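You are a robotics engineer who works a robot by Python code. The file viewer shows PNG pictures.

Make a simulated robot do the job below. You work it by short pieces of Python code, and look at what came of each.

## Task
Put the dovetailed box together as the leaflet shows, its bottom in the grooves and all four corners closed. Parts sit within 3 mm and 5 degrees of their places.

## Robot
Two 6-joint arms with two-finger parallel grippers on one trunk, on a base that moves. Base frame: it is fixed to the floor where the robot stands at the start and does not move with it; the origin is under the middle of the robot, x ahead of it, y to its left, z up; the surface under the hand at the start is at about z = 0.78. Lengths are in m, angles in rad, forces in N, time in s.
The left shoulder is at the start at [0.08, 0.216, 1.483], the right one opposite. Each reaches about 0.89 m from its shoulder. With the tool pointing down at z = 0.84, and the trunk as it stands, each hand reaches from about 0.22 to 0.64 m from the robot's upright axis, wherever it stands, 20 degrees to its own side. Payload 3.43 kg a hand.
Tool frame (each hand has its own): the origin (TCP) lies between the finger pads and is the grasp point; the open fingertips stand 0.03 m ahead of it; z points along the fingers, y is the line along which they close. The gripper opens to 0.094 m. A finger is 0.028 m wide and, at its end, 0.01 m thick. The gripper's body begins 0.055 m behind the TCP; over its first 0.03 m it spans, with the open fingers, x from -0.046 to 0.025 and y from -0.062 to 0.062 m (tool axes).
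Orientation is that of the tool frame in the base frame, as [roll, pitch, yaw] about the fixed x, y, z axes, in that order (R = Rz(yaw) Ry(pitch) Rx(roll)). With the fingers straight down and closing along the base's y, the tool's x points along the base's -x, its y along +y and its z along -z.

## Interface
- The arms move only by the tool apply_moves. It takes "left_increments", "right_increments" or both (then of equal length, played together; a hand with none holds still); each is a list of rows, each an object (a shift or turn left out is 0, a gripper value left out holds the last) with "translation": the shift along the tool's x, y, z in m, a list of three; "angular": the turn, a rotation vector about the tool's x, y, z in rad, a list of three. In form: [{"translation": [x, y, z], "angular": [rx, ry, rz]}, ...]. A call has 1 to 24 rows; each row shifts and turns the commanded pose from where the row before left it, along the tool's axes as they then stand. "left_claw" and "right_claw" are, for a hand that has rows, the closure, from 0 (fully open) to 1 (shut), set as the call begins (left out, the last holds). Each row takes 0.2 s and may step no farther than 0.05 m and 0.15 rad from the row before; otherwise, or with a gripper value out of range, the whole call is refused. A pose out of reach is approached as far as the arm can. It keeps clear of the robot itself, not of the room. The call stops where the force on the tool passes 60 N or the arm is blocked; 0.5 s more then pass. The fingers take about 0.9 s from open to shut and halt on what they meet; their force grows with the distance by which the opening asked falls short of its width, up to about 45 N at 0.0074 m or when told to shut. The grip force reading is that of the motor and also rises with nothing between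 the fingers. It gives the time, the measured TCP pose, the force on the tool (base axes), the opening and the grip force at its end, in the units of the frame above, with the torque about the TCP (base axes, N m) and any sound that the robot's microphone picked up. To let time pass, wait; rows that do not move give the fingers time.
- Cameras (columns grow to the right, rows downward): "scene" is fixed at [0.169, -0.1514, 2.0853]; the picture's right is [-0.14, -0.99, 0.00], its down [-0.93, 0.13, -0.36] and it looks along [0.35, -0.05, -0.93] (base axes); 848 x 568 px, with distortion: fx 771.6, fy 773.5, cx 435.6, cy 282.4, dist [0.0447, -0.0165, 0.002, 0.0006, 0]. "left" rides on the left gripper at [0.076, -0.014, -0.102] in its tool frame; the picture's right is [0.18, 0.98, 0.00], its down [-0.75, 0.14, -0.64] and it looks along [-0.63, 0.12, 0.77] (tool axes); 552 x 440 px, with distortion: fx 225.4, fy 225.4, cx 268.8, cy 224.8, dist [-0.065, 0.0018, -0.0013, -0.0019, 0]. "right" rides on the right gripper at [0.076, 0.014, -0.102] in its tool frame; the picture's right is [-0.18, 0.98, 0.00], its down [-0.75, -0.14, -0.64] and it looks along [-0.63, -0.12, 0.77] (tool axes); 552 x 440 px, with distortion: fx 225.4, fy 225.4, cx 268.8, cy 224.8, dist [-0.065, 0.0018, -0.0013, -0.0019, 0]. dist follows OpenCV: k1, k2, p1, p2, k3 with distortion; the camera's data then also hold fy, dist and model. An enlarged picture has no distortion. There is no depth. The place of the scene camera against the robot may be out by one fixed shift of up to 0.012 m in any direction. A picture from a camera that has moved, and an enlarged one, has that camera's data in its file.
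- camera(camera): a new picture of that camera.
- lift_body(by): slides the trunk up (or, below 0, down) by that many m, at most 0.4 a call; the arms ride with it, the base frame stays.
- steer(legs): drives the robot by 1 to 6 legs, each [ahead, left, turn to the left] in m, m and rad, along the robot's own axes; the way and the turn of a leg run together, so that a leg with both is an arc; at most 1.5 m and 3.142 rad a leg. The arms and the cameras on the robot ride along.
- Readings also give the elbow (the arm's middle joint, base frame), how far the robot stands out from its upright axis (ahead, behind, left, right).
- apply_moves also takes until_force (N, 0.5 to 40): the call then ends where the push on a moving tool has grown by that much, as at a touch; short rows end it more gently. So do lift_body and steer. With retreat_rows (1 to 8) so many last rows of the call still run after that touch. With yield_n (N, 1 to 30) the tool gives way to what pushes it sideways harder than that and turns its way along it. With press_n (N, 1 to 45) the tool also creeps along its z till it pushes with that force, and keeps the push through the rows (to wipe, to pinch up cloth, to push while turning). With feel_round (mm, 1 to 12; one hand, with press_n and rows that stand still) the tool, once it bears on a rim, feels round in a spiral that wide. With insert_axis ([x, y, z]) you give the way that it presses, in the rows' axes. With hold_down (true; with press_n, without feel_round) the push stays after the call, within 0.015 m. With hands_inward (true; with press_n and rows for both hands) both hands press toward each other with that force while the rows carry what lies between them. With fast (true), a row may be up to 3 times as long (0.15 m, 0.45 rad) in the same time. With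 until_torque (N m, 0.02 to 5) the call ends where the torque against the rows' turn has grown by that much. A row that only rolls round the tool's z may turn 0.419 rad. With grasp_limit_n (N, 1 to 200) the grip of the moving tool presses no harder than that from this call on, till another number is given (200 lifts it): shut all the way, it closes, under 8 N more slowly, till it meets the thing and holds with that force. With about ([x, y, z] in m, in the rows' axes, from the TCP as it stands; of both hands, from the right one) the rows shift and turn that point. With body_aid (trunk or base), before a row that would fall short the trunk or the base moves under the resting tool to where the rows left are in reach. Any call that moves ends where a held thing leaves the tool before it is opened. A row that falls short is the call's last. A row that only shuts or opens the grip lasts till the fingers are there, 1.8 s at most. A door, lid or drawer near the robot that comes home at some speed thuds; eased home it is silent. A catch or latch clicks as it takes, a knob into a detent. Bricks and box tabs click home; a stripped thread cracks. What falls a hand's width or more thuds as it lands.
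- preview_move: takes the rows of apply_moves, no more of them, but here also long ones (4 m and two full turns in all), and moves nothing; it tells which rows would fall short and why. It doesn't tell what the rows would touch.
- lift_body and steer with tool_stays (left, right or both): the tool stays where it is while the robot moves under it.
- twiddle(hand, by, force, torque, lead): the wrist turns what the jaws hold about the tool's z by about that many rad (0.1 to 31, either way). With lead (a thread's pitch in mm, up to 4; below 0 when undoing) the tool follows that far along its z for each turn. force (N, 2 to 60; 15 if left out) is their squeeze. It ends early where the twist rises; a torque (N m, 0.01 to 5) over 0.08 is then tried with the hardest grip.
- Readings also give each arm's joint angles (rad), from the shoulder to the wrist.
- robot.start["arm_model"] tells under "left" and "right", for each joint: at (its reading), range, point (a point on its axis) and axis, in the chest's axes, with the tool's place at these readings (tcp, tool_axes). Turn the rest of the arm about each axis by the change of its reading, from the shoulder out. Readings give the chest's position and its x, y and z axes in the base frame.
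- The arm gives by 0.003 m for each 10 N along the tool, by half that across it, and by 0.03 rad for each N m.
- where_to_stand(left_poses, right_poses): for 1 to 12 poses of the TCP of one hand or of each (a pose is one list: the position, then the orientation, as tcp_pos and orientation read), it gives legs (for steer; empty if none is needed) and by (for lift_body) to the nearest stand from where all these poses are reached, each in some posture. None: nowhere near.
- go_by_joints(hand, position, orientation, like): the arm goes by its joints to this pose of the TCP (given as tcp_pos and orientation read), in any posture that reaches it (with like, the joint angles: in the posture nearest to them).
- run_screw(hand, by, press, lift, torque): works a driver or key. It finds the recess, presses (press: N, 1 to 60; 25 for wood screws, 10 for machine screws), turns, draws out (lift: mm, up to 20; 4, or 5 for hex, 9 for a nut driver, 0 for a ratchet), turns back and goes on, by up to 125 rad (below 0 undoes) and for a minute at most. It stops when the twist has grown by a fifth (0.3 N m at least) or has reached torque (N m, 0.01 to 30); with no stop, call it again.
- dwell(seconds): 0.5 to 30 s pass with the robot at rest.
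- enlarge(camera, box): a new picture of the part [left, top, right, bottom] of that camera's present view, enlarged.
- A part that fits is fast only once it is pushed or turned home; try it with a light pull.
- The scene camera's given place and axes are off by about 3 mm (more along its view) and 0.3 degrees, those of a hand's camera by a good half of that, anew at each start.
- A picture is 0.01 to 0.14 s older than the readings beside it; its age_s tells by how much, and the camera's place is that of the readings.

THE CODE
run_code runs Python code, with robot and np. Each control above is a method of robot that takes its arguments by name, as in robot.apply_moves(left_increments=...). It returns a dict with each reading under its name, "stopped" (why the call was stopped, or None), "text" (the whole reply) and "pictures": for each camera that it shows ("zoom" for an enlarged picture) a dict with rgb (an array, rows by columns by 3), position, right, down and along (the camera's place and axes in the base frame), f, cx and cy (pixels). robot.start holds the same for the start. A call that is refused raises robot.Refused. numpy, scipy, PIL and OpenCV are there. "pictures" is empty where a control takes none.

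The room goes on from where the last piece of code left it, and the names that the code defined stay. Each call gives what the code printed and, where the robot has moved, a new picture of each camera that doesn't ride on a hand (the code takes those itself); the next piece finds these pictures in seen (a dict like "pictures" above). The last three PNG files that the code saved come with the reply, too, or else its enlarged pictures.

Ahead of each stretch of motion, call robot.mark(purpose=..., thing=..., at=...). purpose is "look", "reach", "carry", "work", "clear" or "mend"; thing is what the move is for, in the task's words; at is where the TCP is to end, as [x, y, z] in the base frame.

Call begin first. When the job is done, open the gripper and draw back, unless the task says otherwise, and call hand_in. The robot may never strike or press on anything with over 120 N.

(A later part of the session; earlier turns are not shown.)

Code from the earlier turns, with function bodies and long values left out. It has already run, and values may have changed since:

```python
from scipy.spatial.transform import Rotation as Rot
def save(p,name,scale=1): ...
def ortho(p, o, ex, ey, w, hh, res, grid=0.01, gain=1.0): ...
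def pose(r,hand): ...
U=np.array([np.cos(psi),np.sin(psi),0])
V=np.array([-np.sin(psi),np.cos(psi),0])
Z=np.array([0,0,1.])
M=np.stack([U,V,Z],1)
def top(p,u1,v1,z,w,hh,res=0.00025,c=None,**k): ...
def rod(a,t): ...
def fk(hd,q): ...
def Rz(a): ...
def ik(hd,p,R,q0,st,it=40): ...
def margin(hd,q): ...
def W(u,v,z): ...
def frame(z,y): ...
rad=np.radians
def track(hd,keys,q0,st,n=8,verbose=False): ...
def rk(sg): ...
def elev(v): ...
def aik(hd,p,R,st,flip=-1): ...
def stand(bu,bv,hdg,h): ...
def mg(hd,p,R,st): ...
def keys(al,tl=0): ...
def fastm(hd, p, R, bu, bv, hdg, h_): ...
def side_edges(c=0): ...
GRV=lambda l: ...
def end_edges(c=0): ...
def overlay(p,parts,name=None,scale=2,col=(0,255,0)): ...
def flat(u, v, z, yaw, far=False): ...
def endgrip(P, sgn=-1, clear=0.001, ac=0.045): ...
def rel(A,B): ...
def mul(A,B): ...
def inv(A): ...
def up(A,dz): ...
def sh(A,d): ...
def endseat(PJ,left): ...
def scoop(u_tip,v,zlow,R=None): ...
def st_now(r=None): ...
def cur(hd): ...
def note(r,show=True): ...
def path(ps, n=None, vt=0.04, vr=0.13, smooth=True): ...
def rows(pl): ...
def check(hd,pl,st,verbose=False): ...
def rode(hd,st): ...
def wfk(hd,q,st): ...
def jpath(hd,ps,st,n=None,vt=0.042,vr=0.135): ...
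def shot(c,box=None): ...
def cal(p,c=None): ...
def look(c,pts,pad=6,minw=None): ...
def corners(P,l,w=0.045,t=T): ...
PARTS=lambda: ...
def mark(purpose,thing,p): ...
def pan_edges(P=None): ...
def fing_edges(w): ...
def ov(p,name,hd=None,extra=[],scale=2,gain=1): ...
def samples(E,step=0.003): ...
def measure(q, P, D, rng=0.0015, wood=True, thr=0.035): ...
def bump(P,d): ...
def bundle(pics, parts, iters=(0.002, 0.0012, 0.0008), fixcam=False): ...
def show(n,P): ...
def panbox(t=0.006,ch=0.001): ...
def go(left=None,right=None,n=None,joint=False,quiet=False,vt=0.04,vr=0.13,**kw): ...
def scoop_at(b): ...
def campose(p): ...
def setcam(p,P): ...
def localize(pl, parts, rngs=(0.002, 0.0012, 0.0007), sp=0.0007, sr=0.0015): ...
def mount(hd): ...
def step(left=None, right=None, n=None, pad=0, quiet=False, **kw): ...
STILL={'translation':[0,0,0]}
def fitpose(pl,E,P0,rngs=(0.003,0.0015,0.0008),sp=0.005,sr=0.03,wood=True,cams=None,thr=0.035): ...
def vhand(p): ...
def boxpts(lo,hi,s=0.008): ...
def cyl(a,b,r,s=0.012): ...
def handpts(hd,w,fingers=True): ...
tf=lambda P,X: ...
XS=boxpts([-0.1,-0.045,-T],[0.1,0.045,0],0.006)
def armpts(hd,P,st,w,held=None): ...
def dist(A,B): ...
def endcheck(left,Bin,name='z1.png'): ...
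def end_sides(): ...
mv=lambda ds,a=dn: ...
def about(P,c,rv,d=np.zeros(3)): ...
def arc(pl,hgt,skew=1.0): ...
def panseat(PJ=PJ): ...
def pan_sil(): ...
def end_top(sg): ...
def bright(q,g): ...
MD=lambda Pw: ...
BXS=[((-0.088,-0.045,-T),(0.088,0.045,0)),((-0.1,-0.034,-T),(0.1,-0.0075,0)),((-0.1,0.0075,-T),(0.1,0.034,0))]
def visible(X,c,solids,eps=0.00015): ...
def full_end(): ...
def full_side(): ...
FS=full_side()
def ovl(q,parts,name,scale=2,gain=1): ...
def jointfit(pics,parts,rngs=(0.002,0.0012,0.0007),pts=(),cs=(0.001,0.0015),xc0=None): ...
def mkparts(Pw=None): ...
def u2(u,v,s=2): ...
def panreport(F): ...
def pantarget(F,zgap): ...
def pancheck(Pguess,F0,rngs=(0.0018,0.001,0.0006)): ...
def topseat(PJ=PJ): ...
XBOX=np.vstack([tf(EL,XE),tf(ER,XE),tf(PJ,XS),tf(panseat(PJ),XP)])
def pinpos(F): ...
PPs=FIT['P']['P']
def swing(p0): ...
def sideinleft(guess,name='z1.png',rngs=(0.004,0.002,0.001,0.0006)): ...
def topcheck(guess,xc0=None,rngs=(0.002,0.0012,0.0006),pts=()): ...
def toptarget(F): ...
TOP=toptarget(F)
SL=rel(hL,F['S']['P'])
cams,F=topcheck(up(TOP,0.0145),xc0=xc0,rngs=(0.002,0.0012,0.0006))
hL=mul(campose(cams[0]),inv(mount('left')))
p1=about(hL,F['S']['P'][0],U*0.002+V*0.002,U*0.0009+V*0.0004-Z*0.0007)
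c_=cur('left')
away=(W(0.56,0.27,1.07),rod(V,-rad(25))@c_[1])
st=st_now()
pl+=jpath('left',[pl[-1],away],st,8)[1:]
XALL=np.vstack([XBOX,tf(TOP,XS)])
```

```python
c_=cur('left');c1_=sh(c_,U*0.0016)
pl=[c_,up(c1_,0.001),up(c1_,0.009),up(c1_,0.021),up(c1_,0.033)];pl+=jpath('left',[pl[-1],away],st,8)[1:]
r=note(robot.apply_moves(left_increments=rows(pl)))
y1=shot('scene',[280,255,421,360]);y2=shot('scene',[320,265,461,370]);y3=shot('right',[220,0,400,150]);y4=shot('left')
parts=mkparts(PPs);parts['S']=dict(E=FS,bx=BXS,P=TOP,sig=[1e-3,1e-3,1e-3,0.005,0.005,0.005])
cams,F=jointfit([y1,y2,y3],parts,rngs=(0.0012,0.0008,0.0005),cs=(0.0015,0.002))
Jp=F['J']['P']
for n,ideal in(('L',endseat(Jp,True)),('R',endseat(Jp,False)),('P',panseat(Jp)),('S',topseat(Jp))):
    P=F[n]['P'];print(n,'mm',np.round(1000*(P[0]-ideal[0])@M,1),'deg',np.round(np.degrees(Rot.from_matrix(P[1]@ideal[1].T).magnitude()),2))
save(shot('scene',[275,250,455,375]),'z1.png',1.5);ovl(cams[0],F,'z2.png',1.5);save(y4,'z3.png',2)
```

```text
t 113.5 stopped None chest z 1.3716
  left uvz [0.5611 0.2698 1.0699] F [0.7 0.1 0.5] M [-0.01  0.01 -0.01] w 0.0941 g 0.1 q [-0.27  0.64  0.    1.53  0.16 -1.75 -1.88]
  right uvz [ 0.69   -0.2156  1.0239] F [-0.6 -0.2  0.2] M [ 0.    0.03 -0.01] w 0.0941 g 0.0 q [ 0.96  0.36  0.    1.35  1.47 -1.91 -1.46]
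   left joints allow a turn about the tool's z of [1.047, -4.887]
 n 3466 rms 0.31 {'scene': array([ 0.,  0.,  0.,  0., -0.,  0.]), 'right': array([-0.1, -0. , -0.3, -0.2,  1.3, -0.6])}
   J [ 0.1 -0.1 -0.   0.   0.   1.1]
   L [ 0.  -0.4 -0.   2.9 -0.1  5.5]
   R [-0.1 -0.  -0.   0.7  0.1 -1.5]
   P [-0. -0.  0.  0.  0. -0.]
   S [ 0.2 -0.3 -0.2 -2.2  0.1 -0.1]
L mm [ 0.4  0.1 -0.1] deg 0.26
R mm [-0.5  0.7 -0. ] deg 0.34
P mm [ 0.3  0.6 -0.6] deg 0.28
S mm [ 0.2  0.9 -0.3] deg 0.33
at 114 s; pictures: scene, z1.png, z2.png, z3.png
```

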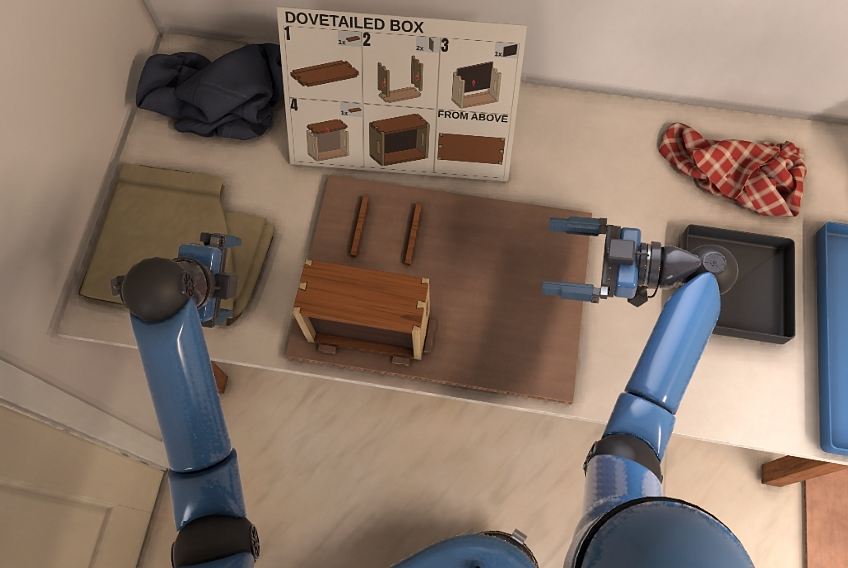

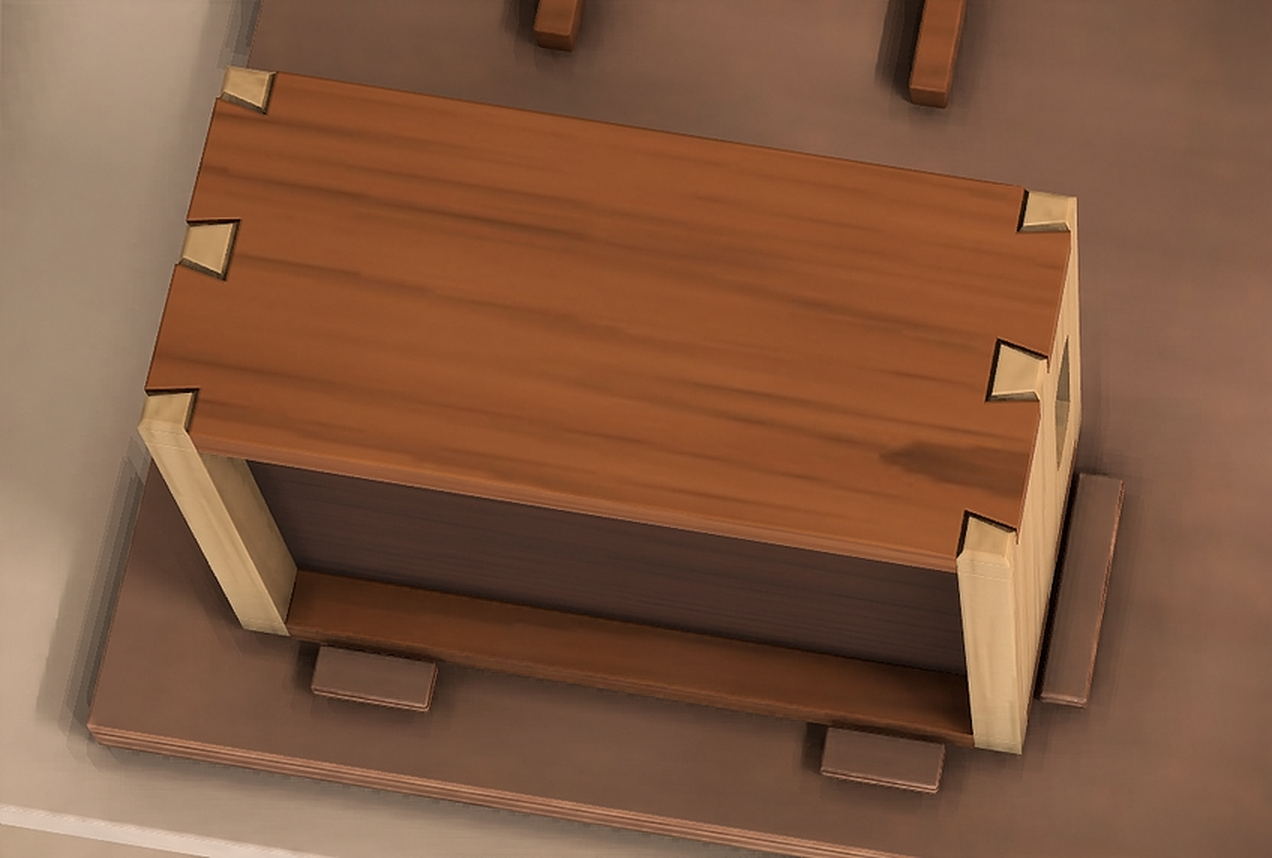

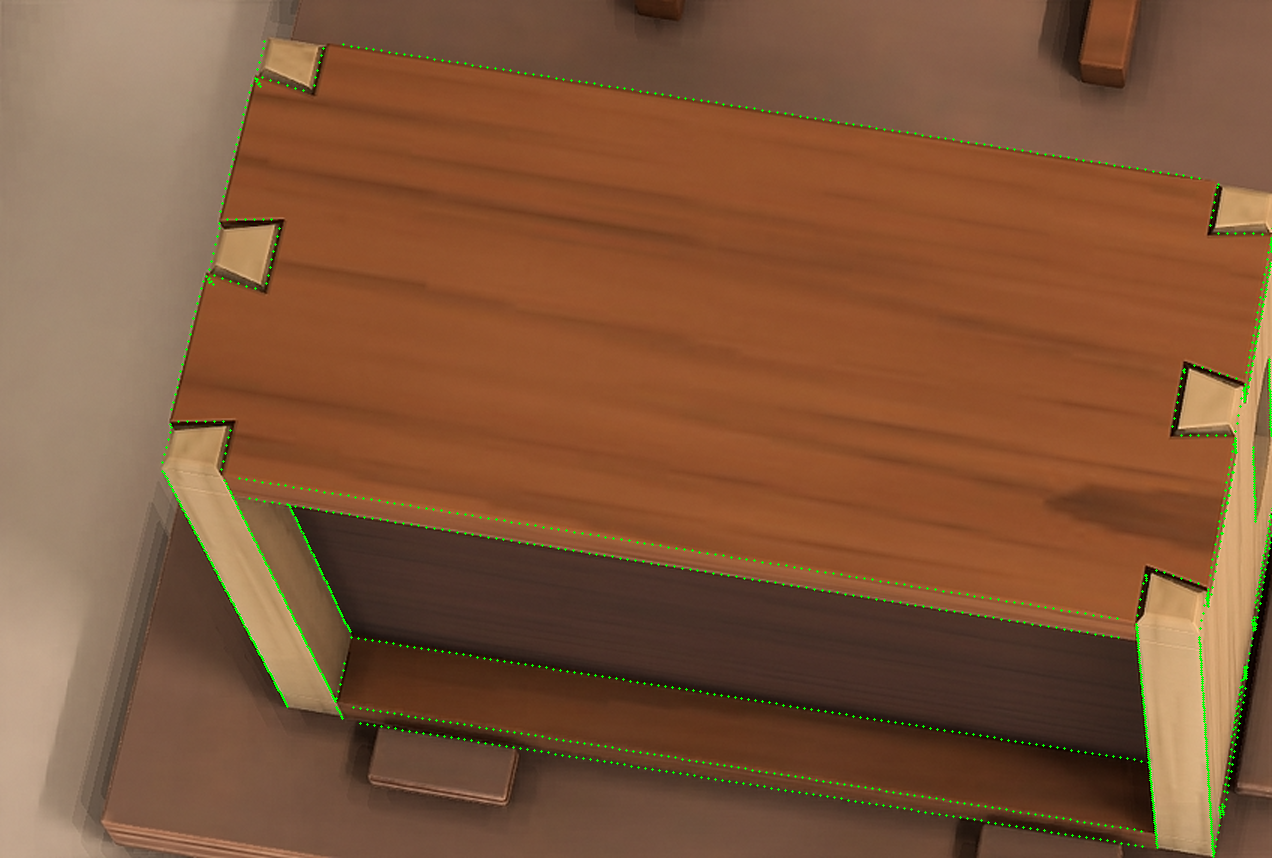

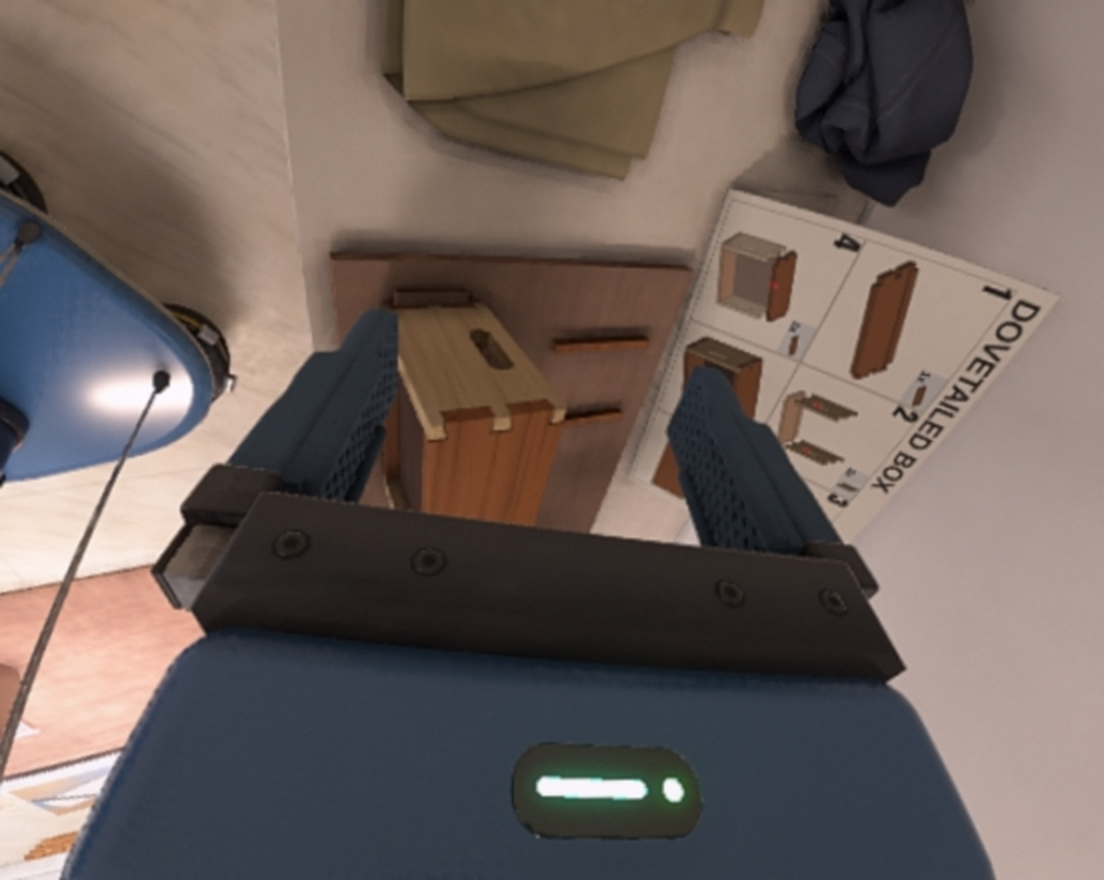

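```python
save(bright(shot('left',[185,135,300,230]),1.4),'z1.png',2);save(bright(shot('right',[250,0,380,120]),1.2),'z2.png',2)
```

```text
at 114 s; pictures: z1.png, z2.png
```

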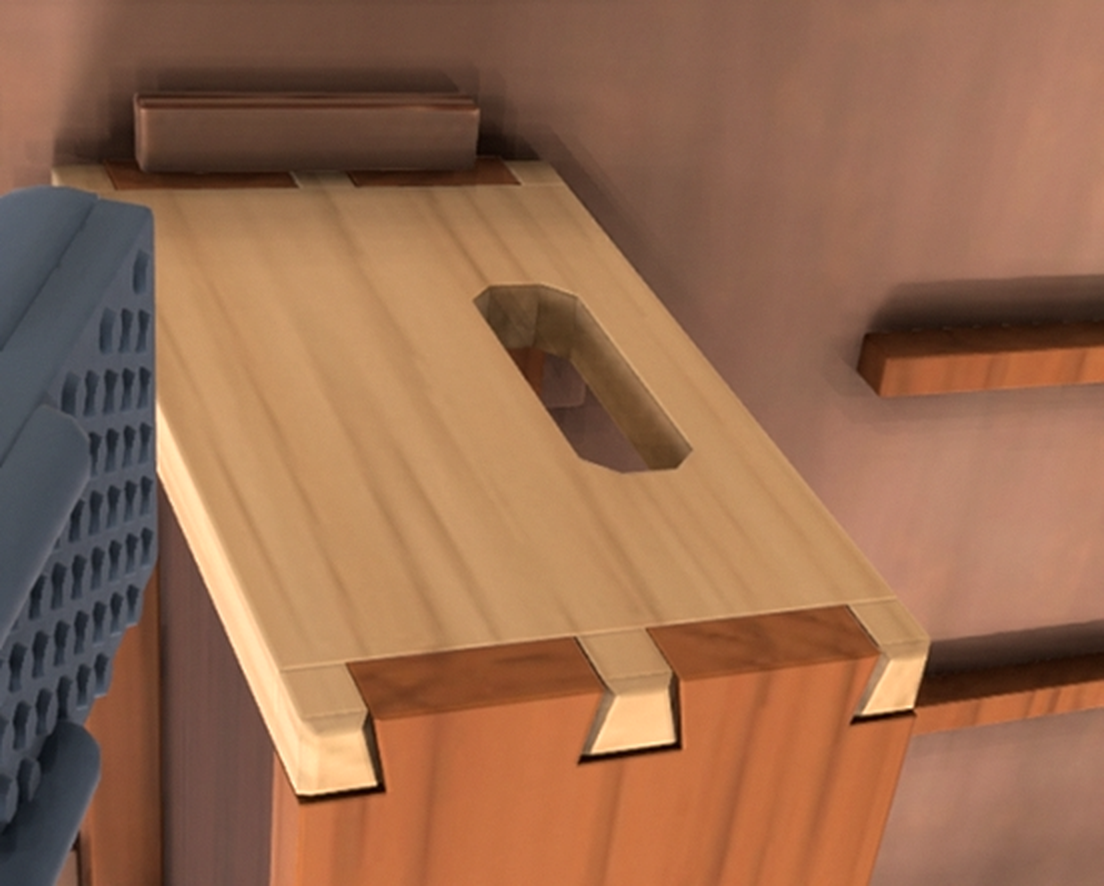

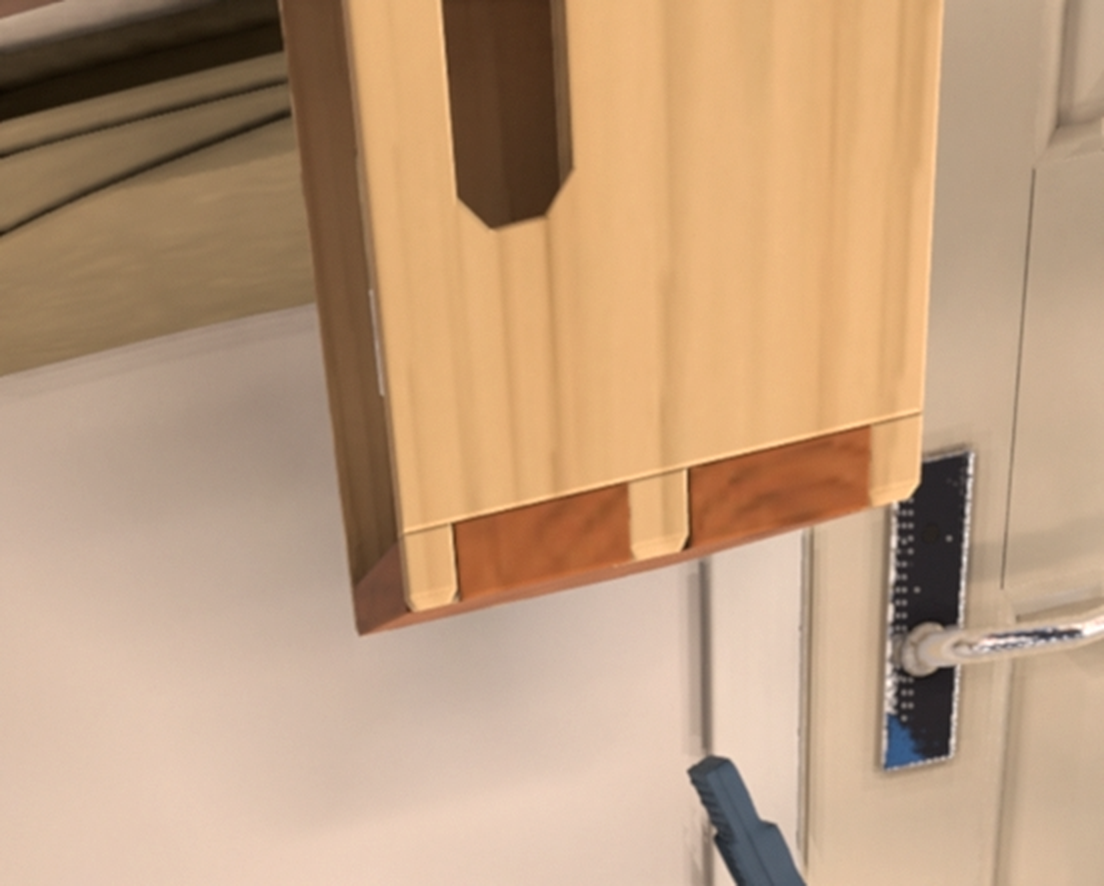

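Request:
hand_in()

```text
Handed in.
```

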